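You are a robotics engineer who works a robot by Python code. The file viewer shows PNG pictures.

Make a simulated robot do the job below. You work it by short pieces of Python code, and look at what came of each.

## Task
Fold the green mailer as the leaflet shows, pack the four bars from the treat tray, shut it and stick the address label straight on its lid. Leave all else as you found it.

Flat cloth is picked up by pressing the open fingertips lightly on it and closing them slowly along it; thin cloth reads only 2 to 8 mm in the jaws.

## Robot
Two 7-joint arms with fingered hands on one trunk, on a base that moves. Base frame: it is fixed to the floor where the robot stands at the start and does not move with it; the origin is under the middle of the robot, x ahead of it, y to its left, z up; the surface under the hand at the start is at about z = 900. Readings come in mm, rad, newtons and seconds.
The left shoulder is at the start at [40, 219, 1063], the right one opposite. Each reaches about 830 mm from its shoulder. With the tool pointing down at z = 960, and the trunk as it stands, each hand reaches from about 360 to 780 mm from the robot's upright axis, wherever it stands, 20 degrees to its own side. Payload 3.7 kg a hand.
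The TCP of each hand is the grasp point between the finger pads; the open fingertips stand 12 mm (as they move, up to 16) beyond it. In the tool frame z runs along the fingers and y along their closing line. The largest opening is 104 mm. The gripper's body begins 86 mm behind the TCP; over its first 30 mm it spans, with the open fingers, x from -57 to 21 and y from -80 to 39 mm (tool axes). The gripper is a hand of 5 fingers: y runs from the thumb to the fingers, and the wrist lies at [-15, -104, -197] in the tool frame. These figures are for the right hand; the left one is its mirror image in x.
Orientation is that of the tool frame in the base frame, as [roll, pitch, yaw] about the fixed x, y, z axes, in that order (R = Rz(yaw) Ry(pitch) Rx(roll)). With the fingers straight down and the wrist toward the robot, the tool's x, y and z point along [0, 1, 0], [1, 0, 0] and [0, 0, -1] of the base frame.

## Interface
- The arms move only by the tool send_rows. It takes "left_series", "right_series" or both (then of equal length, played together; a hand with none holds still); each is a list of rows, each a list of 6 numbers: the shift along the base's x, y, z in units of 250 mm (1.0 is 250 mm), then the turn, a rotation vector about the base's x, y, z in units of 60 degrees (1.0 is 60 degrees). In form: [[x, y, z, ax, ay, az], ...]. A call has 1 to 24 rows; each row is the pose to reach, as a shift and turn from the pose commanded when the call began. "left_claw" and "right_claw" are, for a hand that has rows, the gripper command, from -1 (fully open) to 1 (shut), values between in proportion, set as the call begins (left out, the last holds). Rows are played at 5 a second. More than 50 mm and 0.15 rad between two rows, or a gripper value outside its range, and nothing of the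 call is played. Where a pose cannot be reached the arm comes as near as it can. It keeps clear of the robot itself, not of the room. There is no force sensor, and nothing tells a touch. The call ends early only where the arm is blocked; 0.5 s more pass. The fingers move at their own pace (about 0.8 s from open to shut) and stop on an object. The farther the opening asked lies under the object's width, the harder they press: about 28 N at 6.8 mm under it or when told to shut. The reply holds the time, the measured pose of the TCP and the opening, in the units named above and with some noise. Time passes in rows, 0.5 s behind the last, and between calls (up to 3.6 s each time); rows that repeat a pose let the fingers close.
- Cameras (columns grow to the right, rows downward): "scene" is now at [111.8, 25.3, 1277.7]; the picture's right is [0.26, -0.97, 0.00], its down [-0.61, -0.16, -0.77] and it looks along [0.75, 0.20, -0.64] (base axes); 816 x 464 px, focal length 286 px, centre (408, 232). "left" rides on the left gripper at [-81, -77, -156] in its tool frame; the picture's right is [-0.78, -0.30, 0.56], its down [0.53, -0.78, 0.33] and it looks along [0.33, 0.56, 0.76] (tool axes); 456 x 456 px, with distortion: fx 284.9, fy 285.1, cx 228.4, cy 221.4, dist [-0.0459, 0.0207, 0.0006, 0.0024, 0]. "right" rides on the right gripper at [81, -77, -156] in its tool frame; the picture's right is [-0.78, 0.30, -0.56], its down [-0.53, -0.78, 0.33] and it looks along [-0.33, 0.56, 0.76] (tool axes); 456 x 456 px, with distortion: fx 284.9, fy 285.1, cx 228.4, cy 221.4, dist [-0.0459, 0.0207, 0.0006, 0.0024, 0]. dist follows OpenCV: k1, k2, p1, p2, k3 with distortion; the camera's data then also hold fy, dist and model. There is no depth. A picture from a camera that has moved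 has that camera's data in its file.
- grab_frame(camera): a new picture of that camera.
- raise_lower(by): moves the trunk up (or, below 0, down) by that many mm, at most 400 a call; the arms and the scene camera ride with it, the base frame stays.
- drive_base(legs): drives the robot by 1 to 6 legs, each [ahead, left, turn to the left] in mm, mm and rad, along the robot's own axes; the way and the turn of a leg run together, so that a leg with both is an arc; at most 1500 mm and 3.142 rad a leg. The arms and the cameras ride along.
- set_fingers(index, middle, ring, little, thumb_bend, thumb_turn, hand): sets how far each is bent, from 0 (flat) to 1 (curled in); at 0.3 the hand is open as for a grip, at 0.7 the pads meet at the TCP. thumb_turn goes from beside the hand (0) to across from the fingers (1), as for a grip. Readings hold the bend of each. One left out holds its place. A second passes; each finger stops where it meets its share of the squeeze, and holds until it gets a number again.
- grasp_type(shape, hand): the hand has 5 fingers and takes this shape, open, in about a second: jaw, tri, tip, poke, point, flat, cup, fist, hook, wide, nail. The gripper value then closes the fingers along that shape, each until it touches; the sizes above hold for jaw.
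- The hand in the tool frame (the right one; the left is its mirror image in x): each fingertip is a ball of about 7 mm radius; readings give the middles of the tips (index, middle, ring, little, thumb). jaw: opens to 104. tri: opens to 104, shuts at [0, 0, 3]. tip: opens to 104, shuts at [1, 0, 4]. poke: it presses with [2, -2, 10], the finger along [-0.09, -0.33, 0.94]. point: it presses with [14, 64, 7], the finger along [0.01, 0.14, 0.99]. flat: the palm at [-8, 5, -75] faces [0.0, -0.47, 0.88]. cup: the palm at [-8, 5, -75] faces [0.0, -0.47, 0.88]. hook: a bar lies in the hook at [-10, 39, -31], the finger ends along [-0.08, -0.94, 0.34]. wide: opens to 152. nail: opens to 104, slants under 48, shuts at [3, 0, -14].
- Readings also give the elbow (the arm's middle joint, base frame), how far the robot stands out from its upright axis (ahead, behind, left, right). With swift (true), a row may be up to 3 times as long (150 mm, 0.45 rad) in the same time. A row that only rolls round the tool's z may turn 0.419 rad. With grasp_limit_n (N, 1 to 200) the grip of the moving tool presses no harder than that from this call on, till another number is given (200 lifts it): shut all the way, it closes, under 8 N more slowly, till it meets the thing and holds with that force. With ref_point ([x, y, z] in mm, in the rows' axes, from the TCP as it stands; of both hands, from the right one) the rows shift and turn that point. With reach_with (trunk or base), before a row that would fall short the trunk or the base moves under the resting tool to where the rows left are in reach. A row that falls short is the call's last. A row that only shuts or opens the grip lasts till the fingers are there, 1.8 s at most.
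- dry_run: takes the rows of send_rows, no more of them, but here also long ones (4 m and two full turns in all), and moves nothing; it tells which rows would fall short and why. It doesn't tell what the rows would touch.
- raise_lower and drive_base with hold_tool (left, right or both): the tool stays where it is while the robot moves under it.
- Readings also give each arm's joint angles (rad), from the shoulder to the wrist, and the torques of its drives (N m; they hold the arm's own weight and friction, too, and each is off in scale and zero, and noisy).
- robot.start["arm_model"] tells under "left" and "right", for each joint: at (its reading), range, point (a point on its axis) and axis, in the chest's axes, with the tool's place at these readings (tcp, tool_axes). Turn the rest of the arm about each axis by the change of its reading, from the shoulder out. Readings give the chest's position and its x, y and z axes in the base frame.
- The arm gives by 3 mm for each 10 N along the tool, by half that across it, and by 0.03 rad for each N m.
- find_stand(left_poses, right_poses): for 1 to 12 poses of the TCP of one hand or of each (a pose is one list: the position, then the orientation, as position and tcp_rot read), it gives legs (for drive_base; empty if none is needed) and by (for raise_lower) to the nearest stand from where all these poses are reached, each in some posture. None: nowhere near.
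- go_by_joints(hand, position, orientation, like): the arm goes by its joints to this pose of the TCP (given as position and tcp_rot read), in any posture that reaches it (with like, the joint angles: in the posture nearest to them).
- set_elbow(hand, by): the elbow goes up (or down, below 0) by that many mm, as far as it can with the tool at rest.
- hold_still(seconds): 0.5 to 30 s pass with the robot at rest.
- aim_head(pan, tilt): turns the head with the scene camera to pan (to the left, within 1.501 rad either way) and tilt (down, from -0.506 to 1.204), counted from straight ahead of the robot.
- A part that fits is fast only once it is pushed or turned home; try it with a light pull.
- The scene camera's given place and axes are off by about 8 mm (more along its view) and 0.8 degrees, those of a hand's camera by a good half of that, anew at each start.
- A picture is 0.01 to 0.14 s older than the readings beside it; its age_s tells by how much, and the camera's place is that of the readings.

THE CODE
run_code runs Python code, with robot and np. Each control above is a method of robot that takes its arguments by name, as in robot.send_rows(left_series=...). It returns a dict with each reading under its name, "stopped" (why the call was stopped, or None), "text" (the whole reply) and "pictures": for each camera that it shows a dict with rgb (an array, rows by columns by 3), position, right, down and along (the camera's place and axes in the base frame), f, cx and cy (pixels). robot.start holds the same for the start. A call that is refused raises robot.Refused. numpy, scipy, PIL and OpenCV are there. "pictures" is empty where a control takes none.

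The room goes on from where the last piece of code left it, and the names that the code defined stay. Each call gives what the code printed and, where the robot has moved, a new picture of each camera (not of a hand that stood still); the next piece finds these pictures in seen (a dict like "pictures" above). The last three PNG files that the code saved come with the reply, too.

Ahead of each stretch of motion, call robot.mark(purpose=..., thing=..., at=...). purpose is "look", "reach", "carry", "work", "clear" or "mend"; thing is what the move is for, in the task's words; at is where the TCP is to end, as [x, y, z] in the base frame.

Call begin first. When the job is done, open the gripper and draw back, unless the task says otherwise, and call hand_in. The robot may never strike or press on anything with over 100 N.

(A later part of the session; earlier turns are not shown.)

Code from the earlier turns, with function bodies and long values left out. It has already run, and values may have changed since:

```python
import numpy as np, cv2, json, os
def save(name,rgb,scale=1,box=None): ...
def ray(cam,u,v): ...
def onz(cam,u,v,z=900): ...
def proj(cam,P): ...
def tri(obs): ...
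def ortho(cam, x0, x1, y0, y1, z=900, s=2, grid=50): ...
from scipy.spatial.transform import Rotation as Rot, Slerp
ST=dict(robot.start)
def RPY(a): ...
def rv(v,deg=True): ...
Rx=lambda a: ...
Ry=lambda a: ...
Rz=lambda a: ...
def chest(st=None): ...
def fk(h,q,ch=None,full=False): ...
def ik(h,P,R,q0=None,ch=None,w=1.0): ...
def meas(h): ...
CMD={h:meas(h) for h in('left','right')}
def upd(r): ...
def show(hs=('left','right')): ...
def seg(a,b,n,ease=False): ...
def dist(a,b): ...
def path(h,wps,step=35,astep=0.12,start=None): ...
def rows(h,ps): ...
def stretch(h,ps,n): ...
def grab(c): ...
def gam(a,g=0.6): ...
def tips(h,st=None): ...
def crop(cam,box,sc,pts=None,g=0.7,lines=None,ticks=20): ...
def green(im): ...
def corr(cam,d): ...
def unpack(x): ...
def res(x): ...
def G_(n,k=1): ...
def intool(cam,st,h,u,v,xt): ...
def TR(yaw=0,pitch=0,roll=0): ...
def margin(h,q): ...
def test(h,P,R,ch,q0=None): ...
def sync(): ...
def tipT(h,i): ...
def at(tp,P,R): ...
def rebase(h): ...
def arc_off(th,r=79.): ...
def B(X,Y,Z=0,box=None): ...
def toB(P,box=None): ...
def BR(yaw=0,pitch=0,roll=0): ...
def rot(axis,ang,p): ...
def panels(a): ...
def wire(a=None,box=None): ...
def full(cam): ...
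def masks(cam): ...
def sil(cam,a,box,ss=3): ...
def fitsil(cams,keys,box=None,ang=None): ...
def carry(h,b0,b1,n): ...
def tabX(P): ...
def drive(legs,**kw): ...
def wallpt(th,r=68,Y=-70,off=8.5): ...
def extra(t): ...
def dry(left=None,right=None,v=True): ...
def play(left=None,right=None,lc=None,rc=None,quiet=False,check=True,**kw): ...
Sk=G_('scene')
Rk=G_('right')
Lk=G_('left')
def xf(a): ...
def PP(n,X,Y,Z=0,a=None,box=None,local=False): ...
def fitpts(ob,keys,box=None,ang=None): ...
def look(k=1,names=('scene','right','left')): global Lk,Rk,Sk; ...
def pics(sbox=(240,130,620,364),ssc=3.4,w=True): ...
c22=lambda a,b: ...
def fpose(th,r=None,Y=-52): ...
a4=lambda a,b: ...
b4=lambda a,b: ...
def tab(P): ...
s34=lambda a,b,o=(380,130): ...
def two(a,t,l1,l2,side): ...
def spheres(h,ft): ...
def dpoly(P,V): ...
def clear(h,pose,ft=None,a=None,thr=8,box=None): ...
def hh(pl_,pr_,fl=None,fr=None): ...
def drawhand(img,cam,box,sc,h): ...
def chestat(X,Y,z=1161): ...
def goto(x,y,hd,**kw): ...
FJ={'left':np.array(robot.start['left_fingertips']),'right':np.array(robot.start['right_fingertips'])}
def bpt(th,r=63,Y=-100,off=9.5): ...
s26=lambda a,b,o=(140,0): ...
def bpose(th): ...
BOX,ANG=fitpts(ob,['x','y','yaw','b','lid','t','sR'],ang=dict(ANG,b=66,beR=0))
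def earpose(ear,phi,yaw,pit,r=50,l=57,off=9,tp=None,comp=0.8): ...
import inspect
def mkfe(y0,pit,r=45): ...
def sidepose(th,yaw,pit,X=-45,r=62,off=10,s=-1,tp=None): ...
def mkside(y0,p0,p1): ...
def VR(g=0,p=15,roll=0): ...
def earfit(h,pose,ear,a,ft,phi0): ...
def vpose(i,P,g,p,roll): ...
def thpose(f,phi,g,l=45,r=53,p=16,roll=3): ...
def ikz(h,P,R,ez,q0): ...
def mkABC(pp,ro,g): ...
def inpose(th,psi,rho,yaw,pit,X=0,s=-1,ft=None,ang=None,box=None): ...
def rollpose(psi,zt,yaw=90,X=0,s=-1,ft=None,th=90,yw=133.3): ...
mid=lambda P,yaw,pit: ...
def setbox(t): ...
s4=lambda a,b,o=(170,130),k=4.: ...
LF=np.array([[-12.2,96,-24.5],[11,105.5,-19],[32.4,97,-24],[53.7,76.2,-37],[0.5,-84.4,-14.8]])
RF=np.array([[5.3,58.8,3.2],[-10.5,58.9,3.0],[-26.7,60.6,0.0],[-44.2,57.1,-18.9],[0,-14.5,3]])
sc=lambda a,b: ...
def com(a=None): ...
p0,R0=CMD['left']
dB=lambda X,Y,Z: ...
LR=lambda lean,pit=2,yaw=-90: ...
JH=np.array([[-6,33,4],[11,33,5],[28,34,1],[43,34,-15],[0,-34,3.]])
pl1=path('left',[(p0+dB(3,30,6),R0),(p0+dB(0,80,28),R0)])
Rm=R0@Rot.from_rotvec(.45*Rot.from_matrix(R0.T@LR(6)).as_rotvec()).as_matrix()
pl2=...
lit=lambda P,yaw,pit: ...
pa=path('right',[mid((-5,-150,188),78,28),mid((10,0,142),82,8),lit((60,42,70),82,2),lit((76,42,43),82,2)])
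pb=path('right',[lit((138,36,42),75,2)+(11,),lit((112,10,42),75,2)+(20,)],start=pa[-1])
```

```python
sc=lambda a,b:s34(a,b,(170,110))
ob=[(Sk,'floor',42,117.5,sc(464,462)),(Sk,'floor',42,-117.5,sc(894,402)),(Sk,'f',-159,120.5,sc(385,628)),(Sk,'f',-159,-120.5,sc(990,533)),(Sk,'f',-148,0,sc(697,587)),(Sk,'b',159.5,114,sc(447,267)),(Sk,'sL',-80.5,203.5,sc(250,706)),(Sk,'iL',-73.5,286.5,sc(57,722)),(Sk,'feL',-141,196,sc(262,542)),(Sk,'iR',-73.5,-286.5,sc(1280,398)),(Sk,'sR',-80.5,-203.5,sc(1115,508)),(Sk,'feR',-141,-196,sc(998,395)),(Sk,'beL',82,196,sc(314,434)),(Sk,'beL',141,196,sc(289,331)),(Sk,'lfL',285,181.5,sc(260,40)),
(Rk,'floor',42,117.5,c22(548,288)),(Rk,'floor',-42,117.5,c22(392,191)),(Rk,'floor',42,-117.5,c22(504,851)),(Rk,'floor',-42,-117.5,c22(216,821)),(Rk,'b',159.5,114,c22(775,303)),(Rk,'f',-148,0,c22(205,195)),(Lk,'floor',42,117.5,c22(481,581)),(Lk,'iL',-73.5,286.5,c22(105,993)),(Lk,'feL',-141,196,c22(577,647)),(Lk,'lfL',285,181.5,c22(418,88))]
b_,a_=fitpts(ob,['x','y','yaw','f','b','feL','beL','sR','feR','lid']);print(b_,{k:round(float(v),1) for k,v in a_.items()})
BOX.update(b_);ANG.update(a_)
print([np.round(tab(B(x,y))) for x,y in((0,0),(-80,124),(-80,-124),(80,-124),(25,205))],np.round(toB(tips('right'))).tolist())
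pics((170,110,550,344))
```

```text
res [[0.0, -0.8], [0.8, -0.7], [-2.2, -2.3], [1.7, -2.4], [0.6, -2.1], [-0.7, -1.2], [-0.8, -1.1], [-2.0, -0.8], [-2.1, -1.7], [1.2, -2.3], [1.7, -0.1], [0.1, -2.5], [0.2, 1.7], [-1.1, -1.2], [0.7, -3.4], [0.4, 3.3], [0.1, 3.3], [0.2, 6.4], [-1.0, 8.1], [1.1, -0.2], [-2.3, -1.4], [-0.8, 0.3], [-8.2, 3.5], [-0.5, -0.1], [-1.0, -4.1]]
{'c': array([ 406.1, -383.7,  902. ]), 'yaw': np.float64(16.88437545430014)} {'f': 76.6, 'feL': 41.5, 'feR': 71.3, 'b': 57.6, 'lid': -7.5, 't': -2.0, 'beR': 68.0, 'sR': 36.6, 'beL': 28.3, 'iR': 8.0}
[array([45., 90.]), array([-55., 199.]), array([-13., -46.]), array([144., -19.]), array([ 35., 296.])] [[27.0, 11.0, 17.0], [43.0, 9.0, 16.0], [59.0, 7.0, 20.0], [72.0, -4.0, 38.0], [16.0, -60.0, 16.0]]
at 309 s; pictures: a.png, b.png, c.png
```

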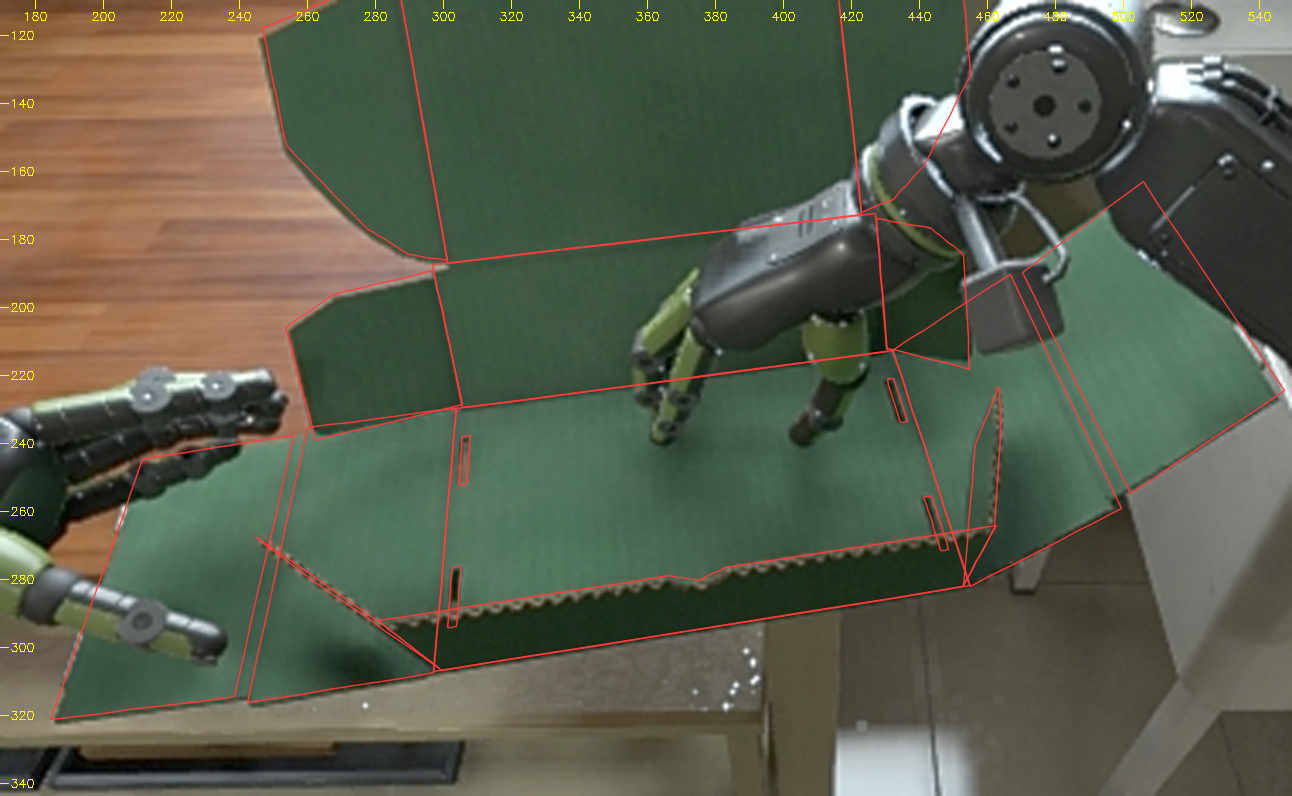

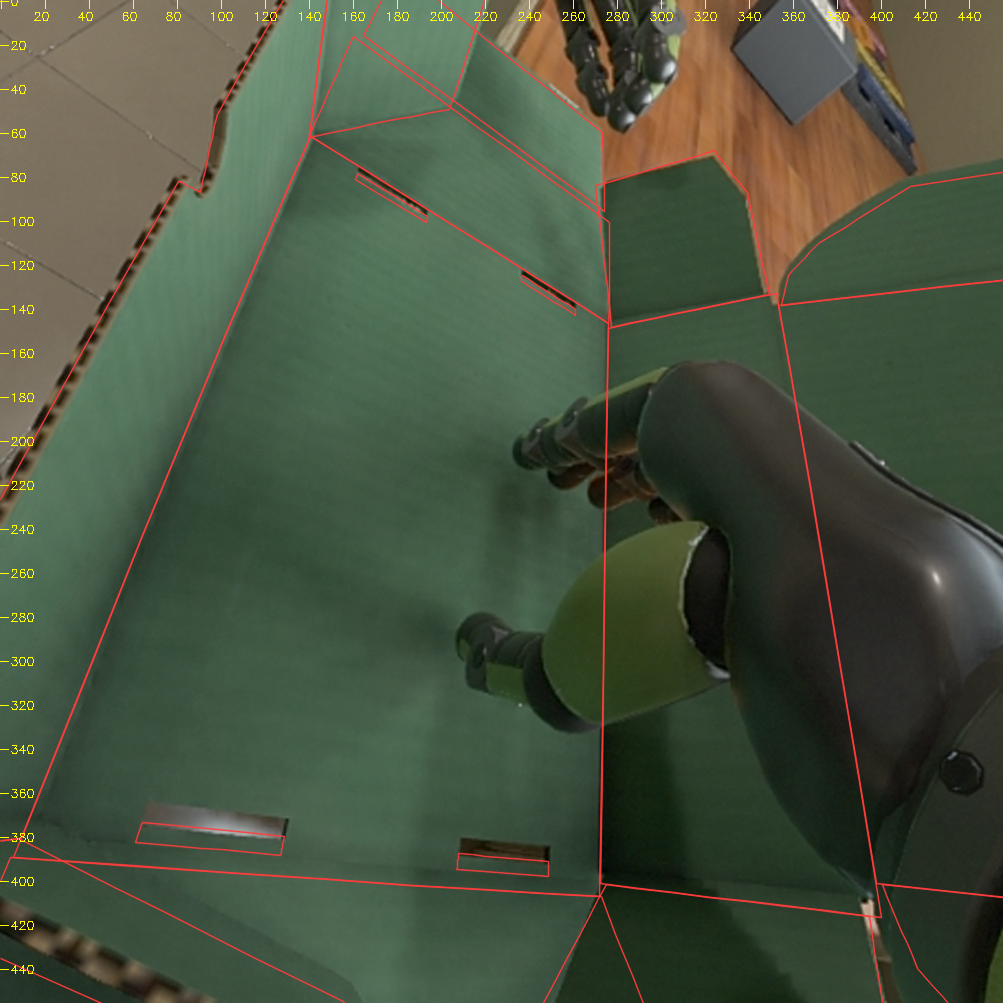

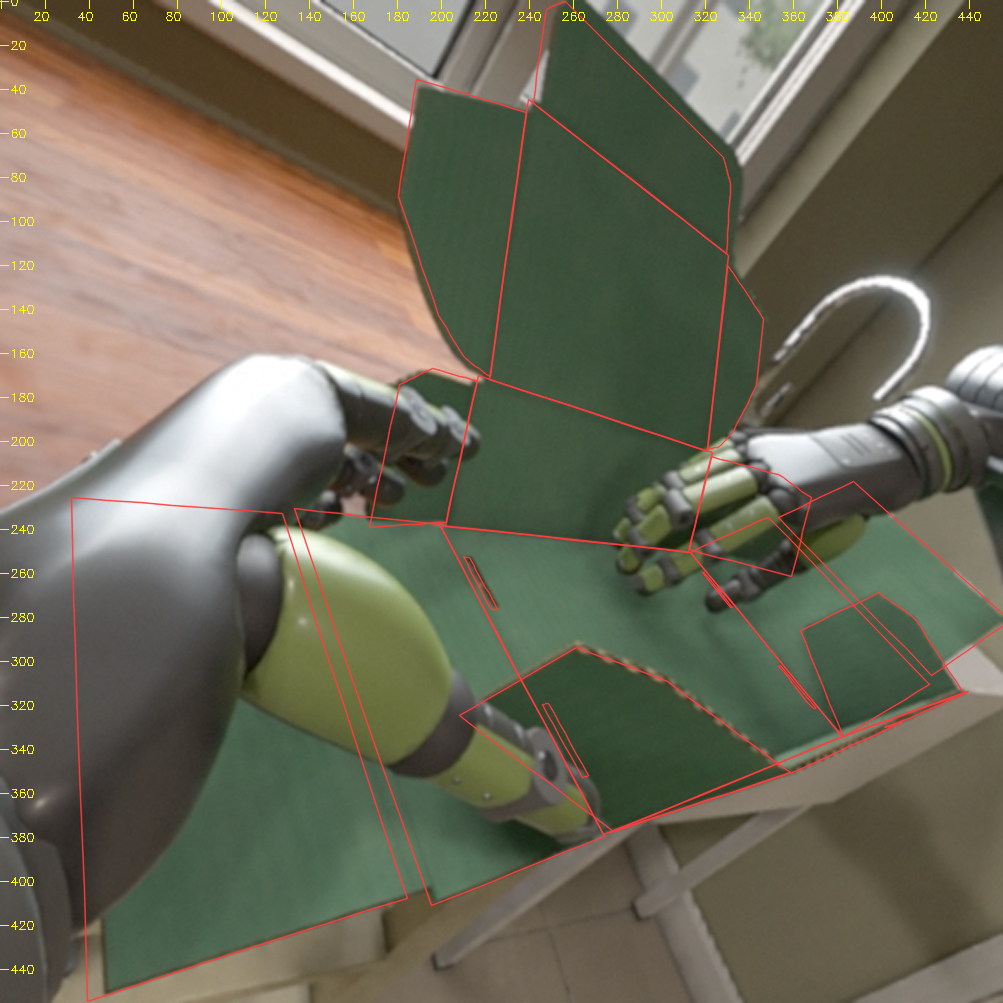

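```python
a=dict(ANG,f=76,b=90)
for p_,roll,g,P in((10,10,4,(95,126,50)),(12,10,4,(95,126,49)),(14,10,4,(95,126,48)),(14,8,4,(95,126,45))):
    q=vpose(1,P,g,p_,roll);T=toB(q[0]+LF@q[1].T)
    print(p_,roll,g,np.round(toB(q[0])),np.round(T).astype(int).tolist(),clear('left',q,ft=LF,a=dict(a,beL=90,feL=90),thr=7))
    for ez in(1020,950): print('   ',ikz('left',q[0],q[1],ez,np.array([-.6,1.15,.22,2.3,2.1,-.16,.18]))[1])
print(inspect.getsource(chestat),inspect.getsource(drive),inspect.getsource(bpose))
```

```text
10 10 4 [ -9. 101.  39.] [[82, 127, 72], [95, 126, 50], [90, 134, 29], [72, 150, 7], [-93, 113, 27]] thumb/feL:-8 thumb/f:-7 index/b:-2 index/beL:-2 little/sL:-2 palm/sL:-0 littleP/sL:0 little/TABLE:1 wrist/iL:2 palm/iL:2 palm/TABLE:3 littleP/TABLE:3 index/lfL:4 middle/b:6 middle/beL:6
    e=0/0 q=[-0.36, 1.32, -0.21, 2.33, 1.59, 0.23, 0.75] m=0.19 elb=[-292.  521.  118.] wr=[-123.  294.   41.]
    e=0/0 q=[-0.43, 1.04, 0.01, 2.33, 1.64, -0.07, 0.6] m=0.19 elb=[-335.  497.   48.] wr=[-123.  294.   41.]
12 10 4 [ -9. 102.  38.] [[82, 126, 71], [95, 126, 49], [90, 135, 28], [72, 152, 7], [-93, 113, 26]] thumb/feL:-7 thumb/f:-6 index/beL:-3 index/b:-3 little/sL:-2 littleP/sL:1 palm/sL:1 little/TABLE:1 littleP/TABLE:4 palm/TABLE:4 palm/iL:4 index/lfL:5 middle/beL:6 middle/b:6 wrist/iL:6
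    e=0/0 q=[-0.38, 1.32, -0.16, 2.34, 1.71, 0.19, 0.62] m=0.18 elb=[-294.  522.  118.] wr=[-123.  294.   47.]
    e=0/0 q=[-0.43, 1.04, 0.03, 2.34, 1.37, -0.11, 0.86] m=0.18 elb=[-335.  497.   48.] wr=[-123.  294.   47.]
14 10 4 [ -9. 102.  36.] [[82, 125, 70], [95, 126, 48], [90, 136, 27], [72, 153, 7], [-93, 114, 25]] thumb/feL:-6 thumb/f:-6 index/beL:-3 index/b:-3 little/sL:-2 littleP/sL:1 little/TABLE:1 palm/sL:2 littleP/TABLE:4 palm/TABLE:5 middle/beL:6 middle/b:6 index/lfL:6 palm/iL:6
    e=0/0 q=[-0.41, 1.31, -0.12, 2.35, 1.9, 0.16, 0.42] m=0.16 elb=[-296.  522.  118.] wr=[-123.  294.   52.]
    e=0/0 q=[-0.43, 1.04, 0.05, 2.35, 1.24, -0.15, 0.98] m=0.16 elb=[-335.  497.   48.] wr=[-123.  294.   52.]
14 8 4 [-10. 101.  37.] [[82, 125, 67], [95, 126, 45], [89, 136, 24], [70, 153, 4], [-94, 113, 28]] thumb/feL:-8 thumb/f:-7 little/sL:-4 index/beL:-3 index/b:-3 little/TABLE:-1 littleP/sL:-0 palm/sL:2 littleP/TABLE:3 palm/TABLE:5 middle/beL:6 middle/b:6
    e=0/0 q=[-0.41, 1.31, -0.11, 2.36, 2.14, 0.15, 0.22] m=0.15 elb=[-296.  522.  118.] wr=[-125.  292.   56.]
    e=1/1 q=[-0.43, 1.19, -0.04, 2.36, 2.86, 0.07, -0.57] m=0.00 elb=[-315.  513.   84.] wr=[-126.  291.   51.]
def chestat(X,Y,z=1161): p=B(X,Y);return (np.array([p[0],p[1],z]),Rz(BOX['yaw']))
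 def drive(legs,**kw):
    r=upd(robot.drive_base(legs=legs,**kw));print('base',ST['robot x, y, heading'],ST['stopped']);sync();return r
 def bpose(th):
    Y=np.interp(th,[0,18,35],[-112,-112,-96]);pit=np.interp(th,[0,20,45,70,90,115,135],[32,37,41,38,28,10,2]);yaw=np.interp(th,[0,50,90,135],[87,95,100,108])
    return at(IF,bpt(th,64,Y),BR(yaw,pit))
at 309 s; pictures: none, as the robot has not moved
```

```python
robot.mark(purpose='reach',thing='floor of the green mailer',at=[float(v) for v in B(-12,-30,11)])
drive([[-50,0,0]])
print(np.round(toB(tips('right'))).tolist(),np.round(toB(tips('left'))).tolist())
t=toB(tips('right')[1]);yw=np.degrees(np.arctan2(*(Rz(-BOX['yaw'])@meas('right')[1])[1::-1,1]))
print(t,yw)
play(right=path('right',[mid((max(t[0],2),t[1],12),yw,2)+(9,),mid((max(t[0],2),t[1],1.5),yw,2)+(9,)]))
look();pics((170,90,550,324))
```

```text
base [-40.4, -503.0, 0.102] None
[[-25.0, 22.0, 17.0], [-8.0, 20.0, 16.0], [8.0, 18.0, 20.0], [21.0, 9.0, 39.0], [-35.0, -49.0, 16.0]] [[-18.0, 198.0, 81.0], [-15.0, 200.0, 66.0], [-11.0, 209.0, 49.0], [-14.0, 229.0, 40.0], [-133.0, 207.0, 58.0]]
[-8.2 19.8 16.4] 76.4808969667551
right p [ 396.4 -423.3  915.1] err [ 1.2  0.4 10.7] rerr [-0.  -0.5 -0. ] w 56.5 q [1.15, 0.36, -0.99, 1.67, 1.44, -1.37, -0.38] elb [305.3, -779.0, 989.0]
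t 311.2 stopped None chest [-47.8, -500.4, 1102.7]
at 311 s; pictures: scene, right, left, a.png, b.png, c.png
```

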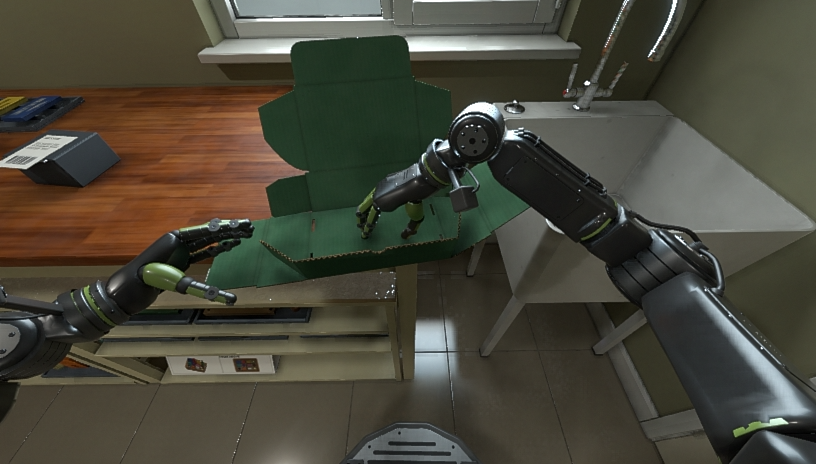

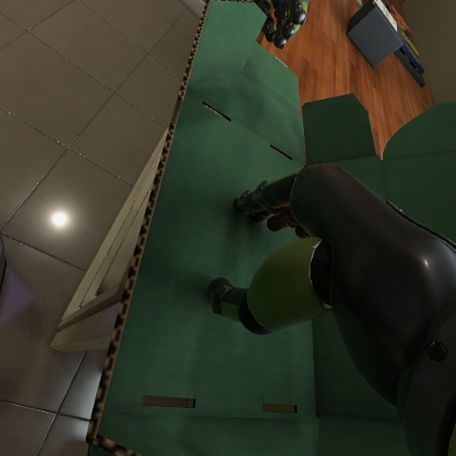

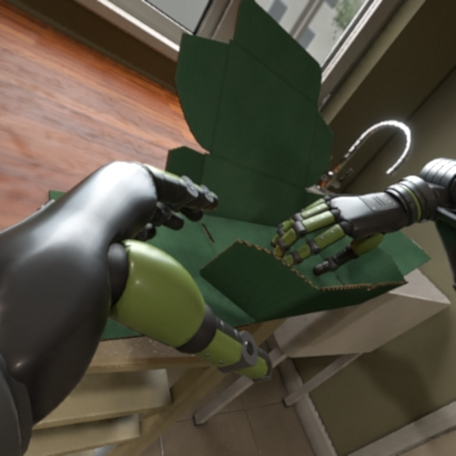

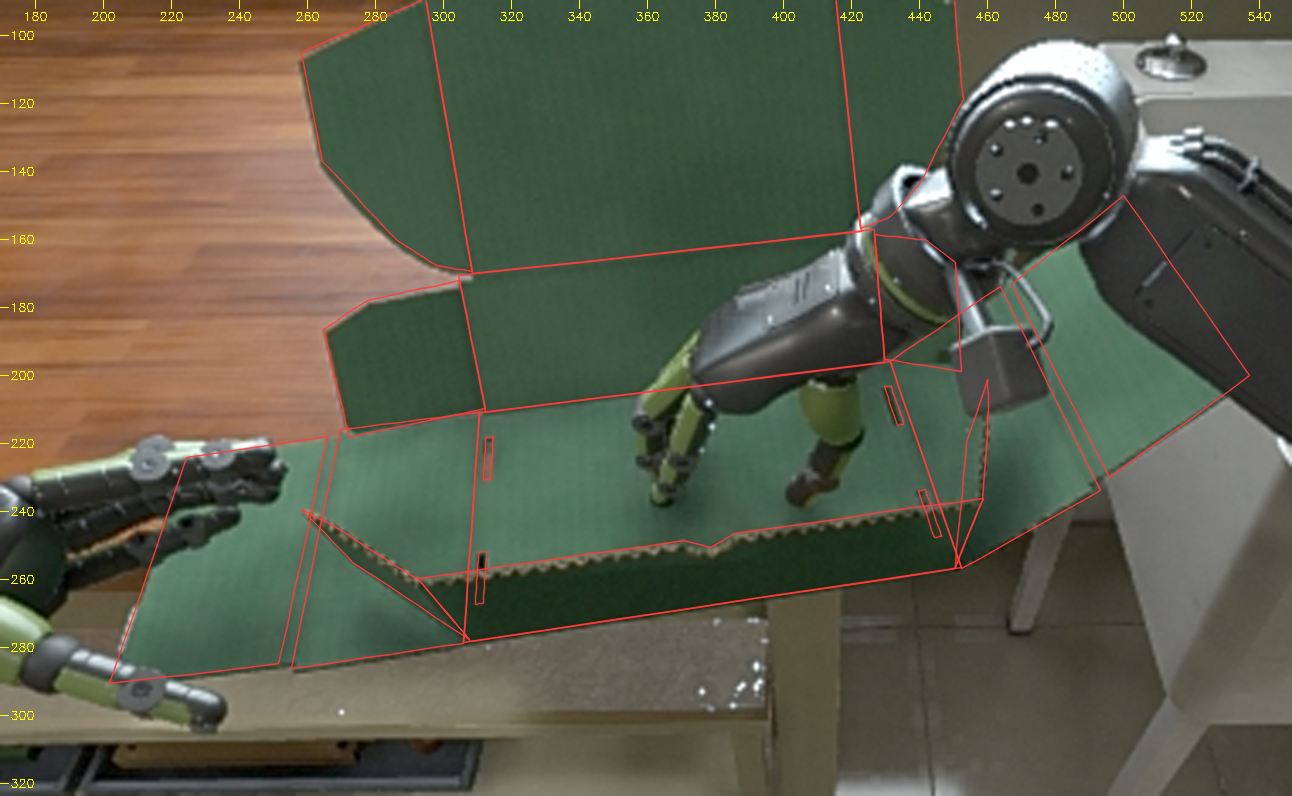

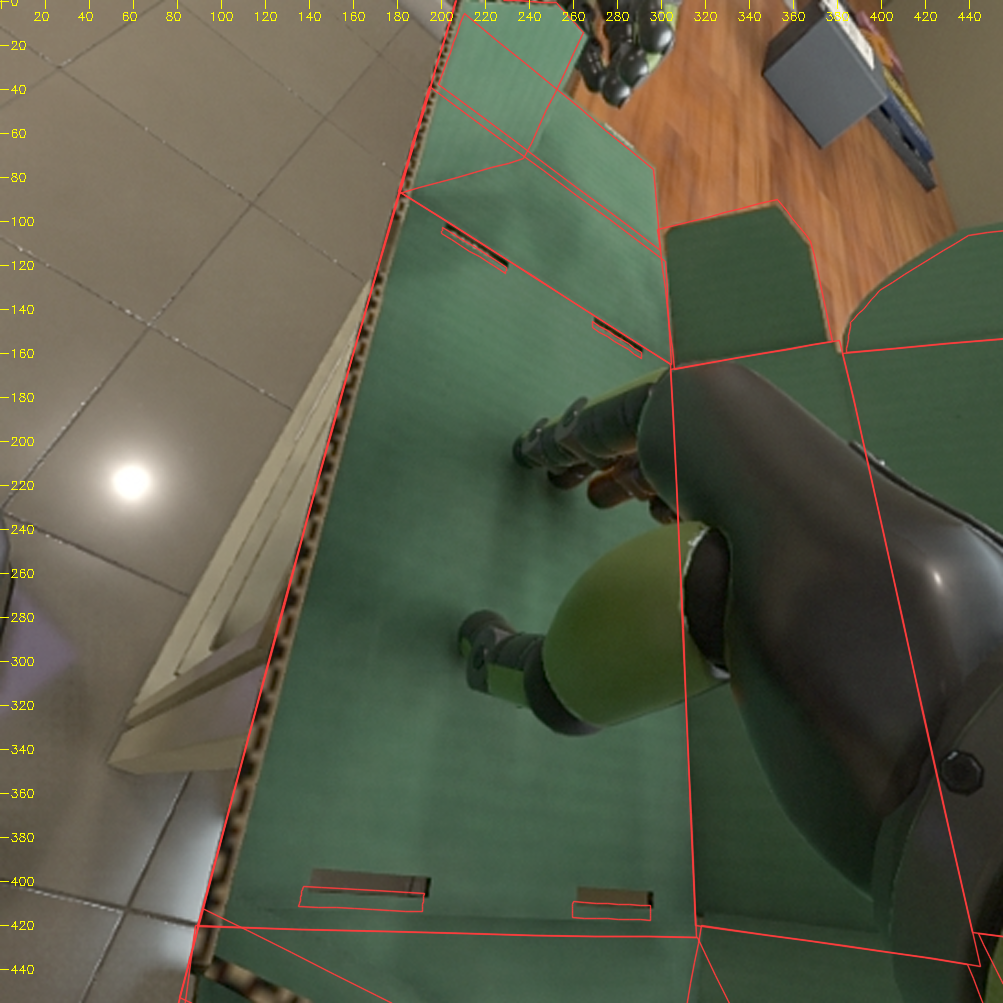

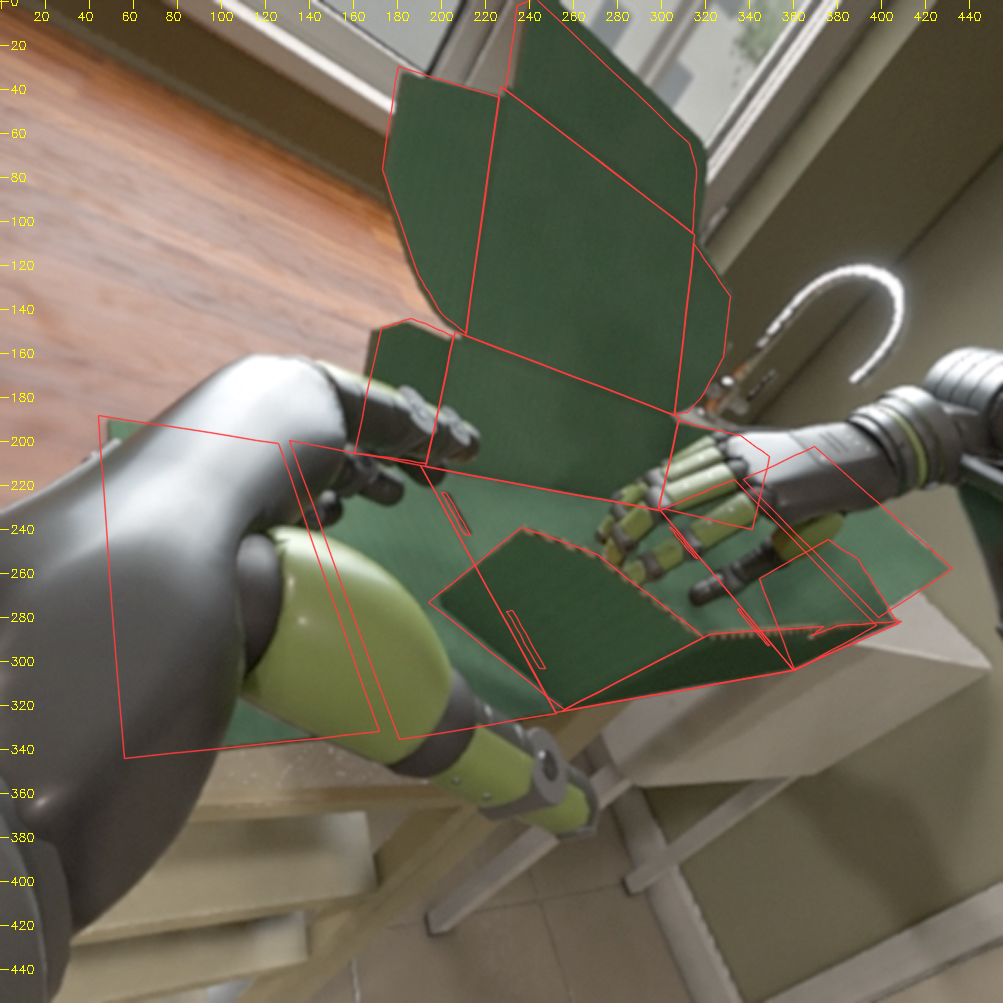

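```python
import inspect
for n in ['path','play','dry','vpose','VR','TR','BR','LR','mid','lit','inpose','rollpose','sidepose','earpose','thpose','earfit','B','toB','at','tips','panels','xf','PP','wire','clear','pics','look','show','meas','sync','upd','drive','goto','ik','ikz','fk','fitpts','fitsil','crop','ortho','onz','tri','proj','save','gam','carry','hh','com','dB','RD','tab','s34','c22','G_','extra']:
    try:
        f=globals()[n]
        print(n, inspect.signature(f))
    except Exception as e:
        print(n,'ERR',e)
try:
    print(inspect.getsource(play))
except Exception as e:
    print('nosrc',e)
print(BOX,ANG)
print(RF,LF)
look(); pics()
```

```text
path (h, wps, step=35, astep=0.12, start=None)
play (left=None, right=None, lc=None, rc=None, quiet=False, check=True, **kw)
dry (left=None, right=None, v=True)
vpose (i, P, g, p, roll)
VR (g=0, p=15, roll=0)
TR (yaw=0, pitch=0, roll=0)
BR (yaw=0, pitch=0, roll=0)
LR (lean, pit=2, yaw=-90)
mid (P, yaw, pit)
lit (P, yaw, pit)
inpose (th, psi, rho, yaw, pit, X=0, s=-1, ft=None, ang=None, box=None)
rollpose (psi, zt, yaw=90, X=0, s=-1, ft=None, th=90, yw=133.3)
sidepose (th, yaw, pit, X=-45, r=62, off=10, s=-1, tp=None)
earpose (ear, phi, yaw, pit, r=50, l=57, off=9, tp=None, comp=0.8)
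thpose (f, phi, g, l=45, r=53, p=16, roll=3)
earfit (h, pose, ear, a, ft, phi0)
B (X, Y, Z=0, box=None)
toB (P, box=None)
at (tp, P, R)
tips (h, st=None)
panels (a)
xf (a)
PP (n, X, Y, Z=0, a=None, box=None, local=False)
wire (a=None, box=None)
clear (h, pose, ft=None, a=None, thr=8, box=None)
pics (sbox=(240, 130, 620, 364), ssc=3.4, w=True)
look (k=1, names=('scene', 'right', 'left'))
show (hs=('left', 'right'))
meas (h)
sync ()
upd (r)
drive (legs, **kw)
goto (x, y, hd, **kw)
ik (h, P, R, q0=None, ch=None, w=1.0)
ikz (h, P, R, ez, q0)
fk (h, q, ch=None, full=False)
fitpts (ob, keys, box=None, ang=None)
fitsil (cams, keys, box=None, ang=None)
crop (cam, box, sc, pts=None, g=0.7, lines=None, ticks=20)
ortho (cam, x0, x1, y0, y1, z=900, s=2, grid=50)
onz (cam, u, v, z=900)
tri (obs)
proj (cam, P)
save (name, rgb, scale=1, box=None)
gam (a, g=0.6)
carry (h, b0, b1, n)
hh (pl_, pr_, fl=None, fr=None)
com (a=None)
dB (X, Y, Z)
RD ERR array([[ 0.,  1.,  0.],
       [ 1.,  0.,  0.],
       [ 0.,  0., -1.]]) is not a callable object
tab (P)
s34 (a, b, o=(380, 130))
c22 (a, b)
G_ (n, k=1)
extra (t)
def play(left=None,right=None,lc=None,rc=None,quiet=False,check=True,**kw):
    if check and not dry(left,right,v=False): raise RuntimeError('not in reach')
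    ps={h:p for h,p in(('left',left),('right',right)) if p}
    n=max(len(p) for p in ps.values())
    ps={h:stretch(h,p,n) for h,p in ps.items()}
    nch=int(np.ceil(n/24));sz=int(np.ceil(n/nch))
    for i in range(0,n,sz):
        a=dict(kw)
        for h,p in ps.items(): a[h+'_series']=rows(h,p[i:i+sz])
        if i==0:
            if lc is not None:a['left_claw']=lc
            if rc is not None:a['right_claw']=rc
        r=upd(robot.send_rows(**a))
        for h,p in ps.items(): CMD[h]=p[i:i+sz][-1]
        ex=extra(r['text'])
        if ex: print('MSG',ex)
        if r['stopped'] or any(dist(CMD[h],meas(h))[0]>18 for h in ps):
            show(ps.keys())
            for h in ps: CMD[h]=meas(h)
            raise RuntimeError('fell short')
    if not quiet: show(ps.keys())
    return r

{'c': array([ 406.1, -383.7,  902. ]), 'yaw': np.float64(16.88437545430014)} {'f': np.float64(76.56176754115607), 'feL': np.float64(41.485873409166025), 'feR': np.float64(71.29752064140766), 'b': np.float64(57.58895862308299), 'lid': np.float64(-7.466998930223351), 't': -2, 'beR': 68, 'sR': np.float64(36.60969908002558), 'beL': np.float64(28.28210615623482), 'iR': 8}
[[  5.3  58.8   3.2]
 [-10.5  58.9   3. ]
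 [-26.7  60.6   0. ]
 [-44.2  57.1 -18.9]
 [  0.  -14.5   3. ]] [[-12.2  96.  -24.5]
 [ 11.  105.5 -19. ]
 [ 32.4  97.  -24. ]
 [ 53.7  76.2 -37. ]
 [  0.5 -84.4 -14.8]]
at 311 s; pictures: a.png, b.png, c.png
```

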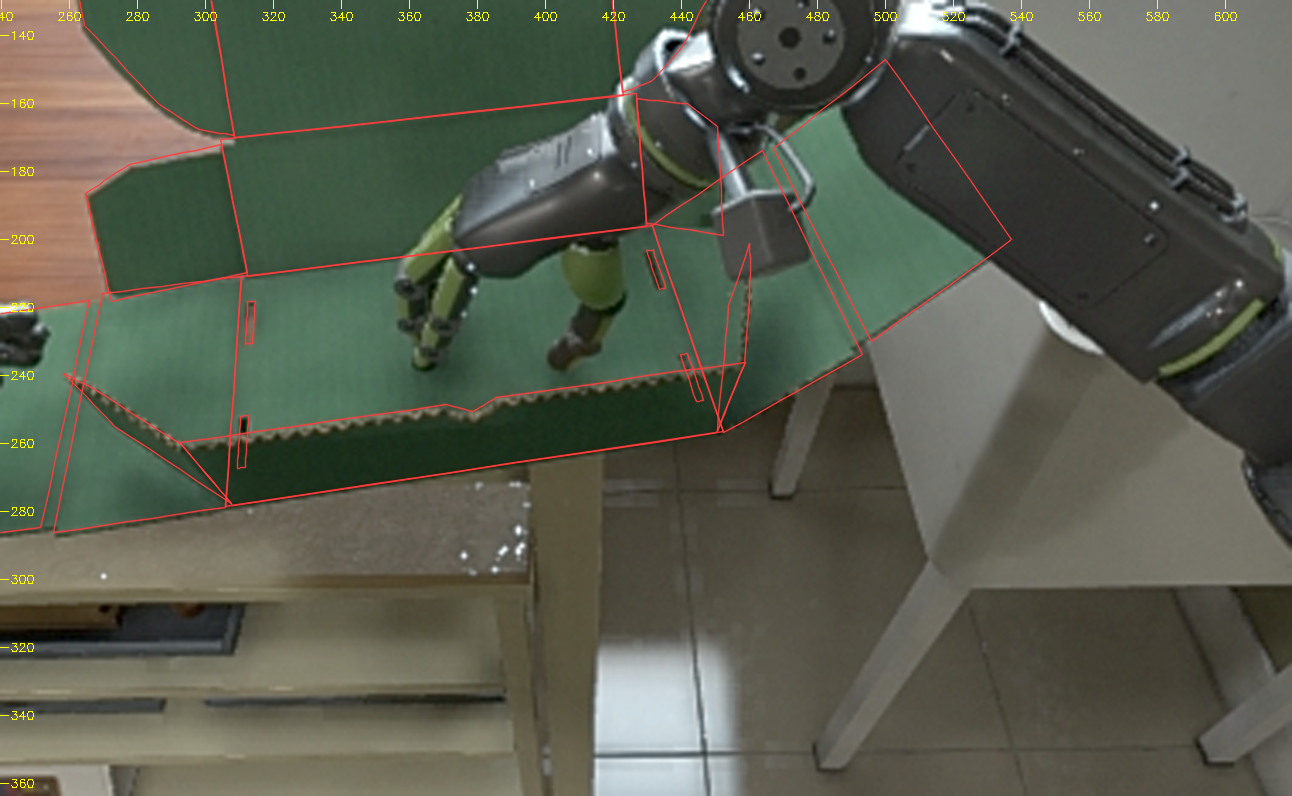

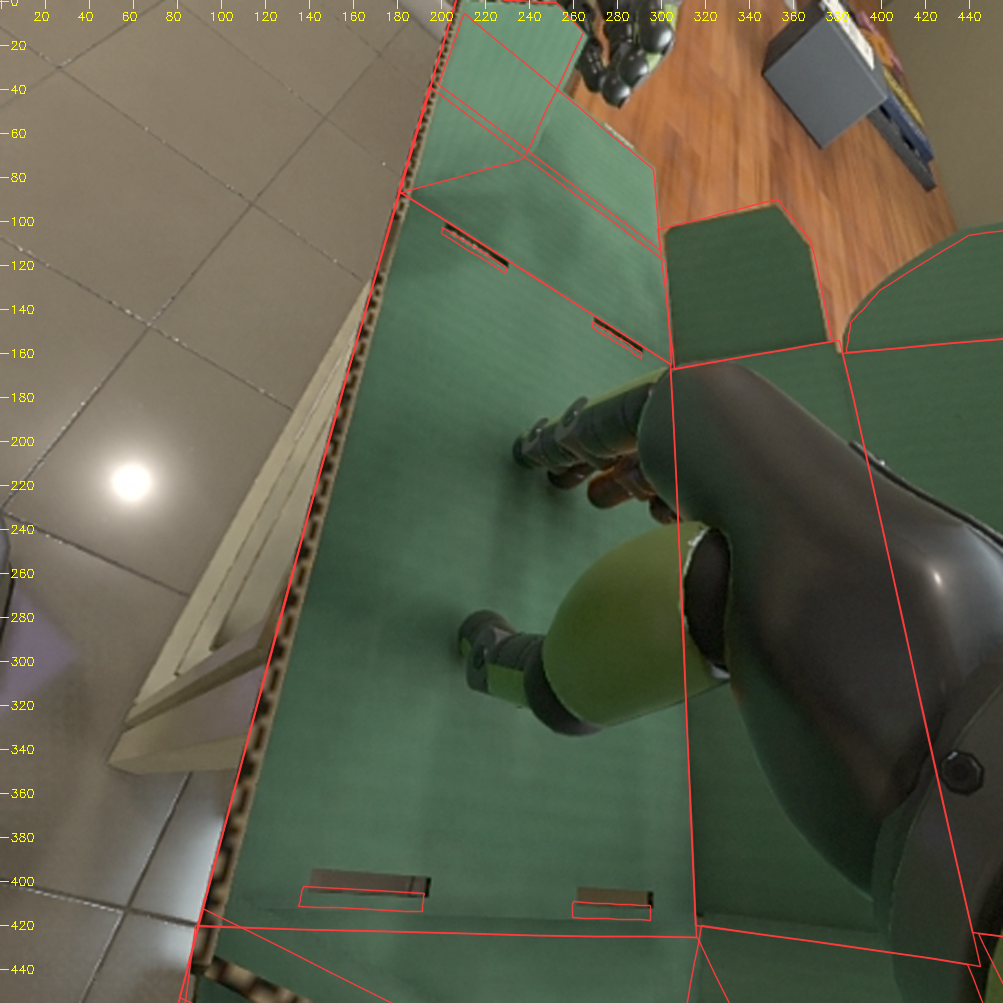

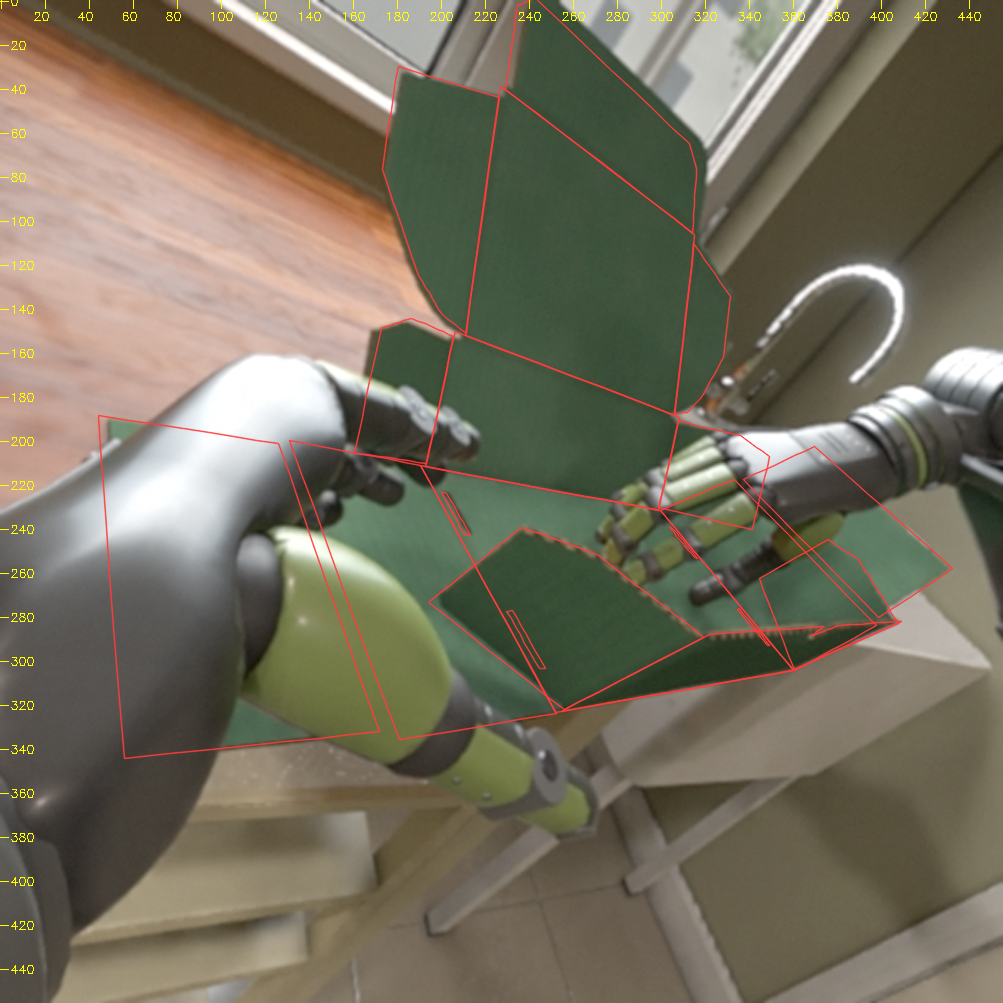

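```python
print('now',clear('left',CMD['left'],LF,thr=25))
print(toB(CMD['left'][0]+LF@CMD['left'][1].T).round())
M=Rz(-BOX['yaw'])@CMD['left'][1];print(M.round(2))
def low(pose,ft=LF,h='left',n=4):
    N,C,r_=spheres(h,ft);P=toB(pose[0]+C@pose[1].T);z=P[:,2]-r_;o=np.argsort(z)[:n]
    return [(N[i],P[i,:2].round().tolist(),round(z[i],1),tab(B(*P[i])).round().tolist()) for i in o]
for P,g,p,ro in [((174,150,56),-30,18,6),((160,128,54),-30,18,6),((106,127,54),-30,15,6),((94,127,54),-19,13,8),((90,127,54),-7,12,10),((94,127.5,54),0.5,11,10),((97.5,128.5,54),3.5,11,10)]:
    ps=vpose(1,P,g,p,ro);print(P,g,toB(ps[0]+LF@ps[1].T).round().tolist());print('   ',low(ps));print('   ',clear('left',ps,LF))
```

```text
now 
[[  18.  220.  101.]
 [  31.  221.   79.]
 [  27.  232.   58.]
 [  10.  251.   38.]
 [-157.  224.   56.]]
[[ 0.2  1.  -0. ]
 [ 0.3 -0.1 -1. ]
 [-0.9  0.2 -0.3]]
(174, 150, 56) -30 [[163.0, 155.0, 79.0], [174.0, 150.0, 56.0], [174.0, 163.0, 36.0], [168.0, 189.0, 18.0], [9.0, 244.0, 46.0]]
    [('little', [168.0, 189.0], np.float64(11.0), [179.0, 305.0]), ('little', [165.0, 195.0], np.float64(12.2), [175.0, 310.0]), ('little', [163.0, 201.0], np.float64(13.5), [171.0, 315.0]), ('little', [160.0, 206.0], np.float64(14.8), [167.0, 320.0])]
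    
(160, 128, 54) -30 [[149.0, 133.0, 77.0], [160.0, 128.0, 54.0], [160.0, 141.0, 34.0], [154.0, 167.0, 16.0], [-5.0, 222.0, 44.0]]
    [('little', [154.0, 167.0], np.float64(9.0), [169.0, 281.0]), ('little', [151.0, 173.0], np.float64(10.2), [165.0, 286.0]), ('little', [149.0, 179.0], np.float64(11.5), [161.0, 291.0]), ('little', [146.0, 184.0], np.float64(12.8), [157.0, 296.0])]
    index/lfL:1 indexP/lfL:8
(106, 127, 54) -30 [[96.0, 133.0, 77.0], [106.0, 127.0, 54.0], [106.0, 139.0, 34.0], [99.0, 165.0, 15.0], [-59.0, 221.0, 44.0]]
    [('little', [99.0, 165.0], np.float64(7.4), [115.0, 269.0]), ('little', [96.0, 170.0], np.float64(8.5), [111.0, 274.0]), ('little', [94.0, 176.0], np.float64(9.6), [107.0, 279.0]), ('little', [91.0, 182.0], np.float64(10.7), [104.0, 284.0])]
    middle/beL:-8 middleP/beL:-4 indexP/beL:-2 index/beL:-1 middle/b:1 ring/beL:4 ringP/beL:6
(94, 127, 54) -19 [[82.0, 132.0, 76.0], [94.0, 127.0, 54.0], [92.0, 138.0, 33.0], [81.0, 161.0, 13.0], [-85.0, 188.0, 37.0]]
    [('little', [81.0, 161.0], np.float64(5.6), [98.0, 262.0]), ('little', [77.0, 166.0], np.float64(6.4), [93.0, 267.0]), ('little', [74.0, 171.0], np.float64(7.2), [89.0, 271.0]), ('little', [70.0, 176.0], np.float64(7.9), [84.0, 275.0])]
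    ringP/beL:-10 ring/beL:-9 littleP/beL:-1 middleP/beL:-1 middle/beL:-1 little/beL:0 little/sL:5 little/TABLE:8
(90, 127, 54) -7 [[77.0, 130.0, 76.0], [90.0, 127.0, 54.0], [87.0, 137.0, 33.0], [72.0, 157.0, 12.0], [-97.0, 151.0, 31.0]]
    [('little', [72.0, 157.0], np.float64(4.3), [89.0, 257.0]), ('little', [67.0, 161.0], np.float64(4.9), [84.0, 260.0]), ('little', [63.0, 165.0], np.float64(5.4), [78.0, 263.0]), ('wrist', [-92.0, 333.0], np.float64(5.6), [-102.0, 403.0])]
    little/beL:-7 ring/beL:-5 littleP/beL:-3 ringP/beL:1 thenar/feL:3 little/sL:3 littleP/sL:6 palm/sL:6 little/TABLE:6 middle/beL:7 palm/iL:7 thumb/feL:8
(94, 127.5, 54) 0.5 [[81.0, 129.0, 76.0], [94.0, 128.0, 54.0], [89.0, 137.0, 33.0], [72.0, 154.0, 11.0], [-95.0, 126.0, 31.0]]
    [('wrist', [-113.0, 308.0], np.float64(2.4), [-119.0, 375.0]), ('wrist', [-110.0, 303.0], np.float64(3.0), [-114.0, 370.0]), ('wrist', [-106.0, 299.0], np.float64(3.6), [-110.0, 366.0]), ('little', [72.0, 154.0], np.float64(3.9), [90.0, 254.0])]
    thenar/feL:-9 little/beL:-8 ring/beL:-7 thumb/feL:-4 thumb/f:0 littleP/beL:1 little/sL:3 ringP/beL:3 middle/beL:3 palm/sL:5 littleP/sL:5 little/TABLE:6 palm/iL:7 wrist/iL:7 palm/TABLE:8 littleP/TABLE:8
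(97.5, 128.5, 54) 3.5 [[84.0, 129.0, 76.0], [98.0, 128.0, 54.0], [92.0, 137.0, 33.0], [74.0, 154.0, 11.0], [-91.0, 117.0, 31.0]]
    [('wrist', [-119.0, 298.0], np.float64(2.4), [-123.0, 364.0]), ('wrist', [-115.0, 293.0], np.float64(3.0), [-118.0, 360.0]), ('wrist', [-111.0, 289.0], np.float64(3.6), [-114.0, 356.0]), ('little', [74.0, 154.0], np.float64(3.9), [92.0, 254.0])]
    thenar/feL:-14 thumb/feL:-10 little/beL:-8 ring/beL:-8 thumb/f:-7 middle/beL:0 littleP/beL:1 ringP/beL:2 little/sL:3 palm/sL:5 littleP/sL:5 little/TABLE:6 palm/iL:7 wrist/iL:8 palm/TABLE:8 littleP/TABLE:8 middle/b:8
at 311 s; pictures: none, as the robot has not moved
```

```python
a=dict(ANG,b=92,f=86,feR=88,beR=88)
print('R',clear('right',meas('right'),None,a,thr=20))
W=[((90,215,68),-14,16,8),((126,178,58),-27,16,6),((130,134,56),-30,15,6),((106,127,56),-30,15,6),((94,127,56),-19,13,8),((90,127,56),-7,12,10),((94,127.5,56),0.5,11.5,10)]
pl=path('left',[vpose(1,*w)+(st,) for w,st in zip(W,(35,30,25,12,10,10,8))],astep=0.09)
print(len(pl))
for ps in pl[:14]: print(toB(ps[0]+ps[1]@LF[1]).round(),clear('left',ps,LF))
print(dry(left=pl))
```

```text
R middle/floor:3 index/floor:3 thumb/floor:4 middle/TABLE:6 ring/floor:6 index/TABLE:6 thumb/TABLE:7 ring/TABLE:9
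19
[ 52. 219.  75.] 
[ 71. 217.  72.] 
[ 90. 215.  68.] 
[103. 203.  65.] 
[115. 190.  61.] 
[126. 178.  58.] 
[128. 156.  57.] 
[130. 134.  56.] index/lfL:3 index/beL:4
[122. 132.  56.] index/beL:-0 middle/beL:2 indexP/beL:3 middle/b:4
[114. 129.  56.] middle/beL:-5 index/beL:-3 indexP/beL:-2 middle/b:1 middleP/beL:2
[106. 127.  56.] middle/beL:-9 middleP/beL:-5 indexP/beL:-0 index/beL:0 middle/b:2 ring/beL:3 ringP/beL:5
[102. 127.  56.] middleP/beL:-10 middle/beL:-9 ring/beL:-0 ringP/beL:0 indexP/beL:3 index/beL:4 middle/b:5
[ 98. 127.  56.] middleP/beL:-5 ringP/beL:-5 middle/beL:-5 ring/beL:-5 littleP/beL:4 little/beL:6 middle/b:8
[ 94. 127.  56.] ringP/beL:-9 ring/beL:-9 littleP/beL:-2 little/beL:-1 middleP/beL:-0 middle/beL:0 little/sL:7
every row is in reach
True
at 311 s; pictures: scene
```

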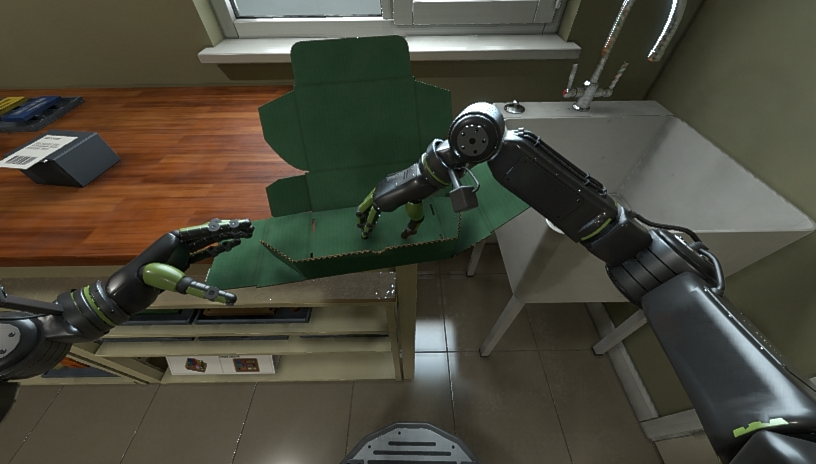

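```python
robot.mark(purpose='reach',thing='front and back walls of the green mailer',at=pl[7][0].tolist())
upd(robot.grasp_type(shape='wide',hand='left'))
upd(robot.set_fingers(index=0,middle=0,ring=0,little=0,hand='left'))
play(left=pl[:8],quiet=True)
print(np.array(ST['left_fingertips']).round())
robot.mark(purpose='work',thing='front and back walls of the green mailer',at=pl[-1][0].tolist())
play(left=pl[8:])
print(np.array(ST['left_fingertips']).round(),toB(tips('left')).round())
look();pics()
```

```text
[[-12.  96. -26.]
 [ 12. 106. -19.]
 [ 33.  97. -24.]
 [ 53.  76. -37.]
 [  1. -83. -15.]]
left p [ 363.1 -281.3  949.2] err [-0.   1.1  2.3] rerr [ 0.8 -1.  -0.2] w 169.8 q [-0.1, 1.13, -0.19, 2.16, 2.17, -0.14, 0.16] elb [-54.0, 3.9, 964.0]
t 319.8 stopped None chest [-46.5, -500.4, 1102.8]
[[-12. 101. -28.]
 [ 15. 104. -18.]
 [ 33.  97. -24.]
 [ 53.  76. -37.]
 [  1. -84. -15.]] [[ 85. 132.  84.]
 [ 93. 128.  57.]
 [ 90. 137.  39.]
 [ 73. 155.  18.]
 [-94. 128.  34.]]
at 320 s; pictures: scene, left, a.png, b.png, c.png
```

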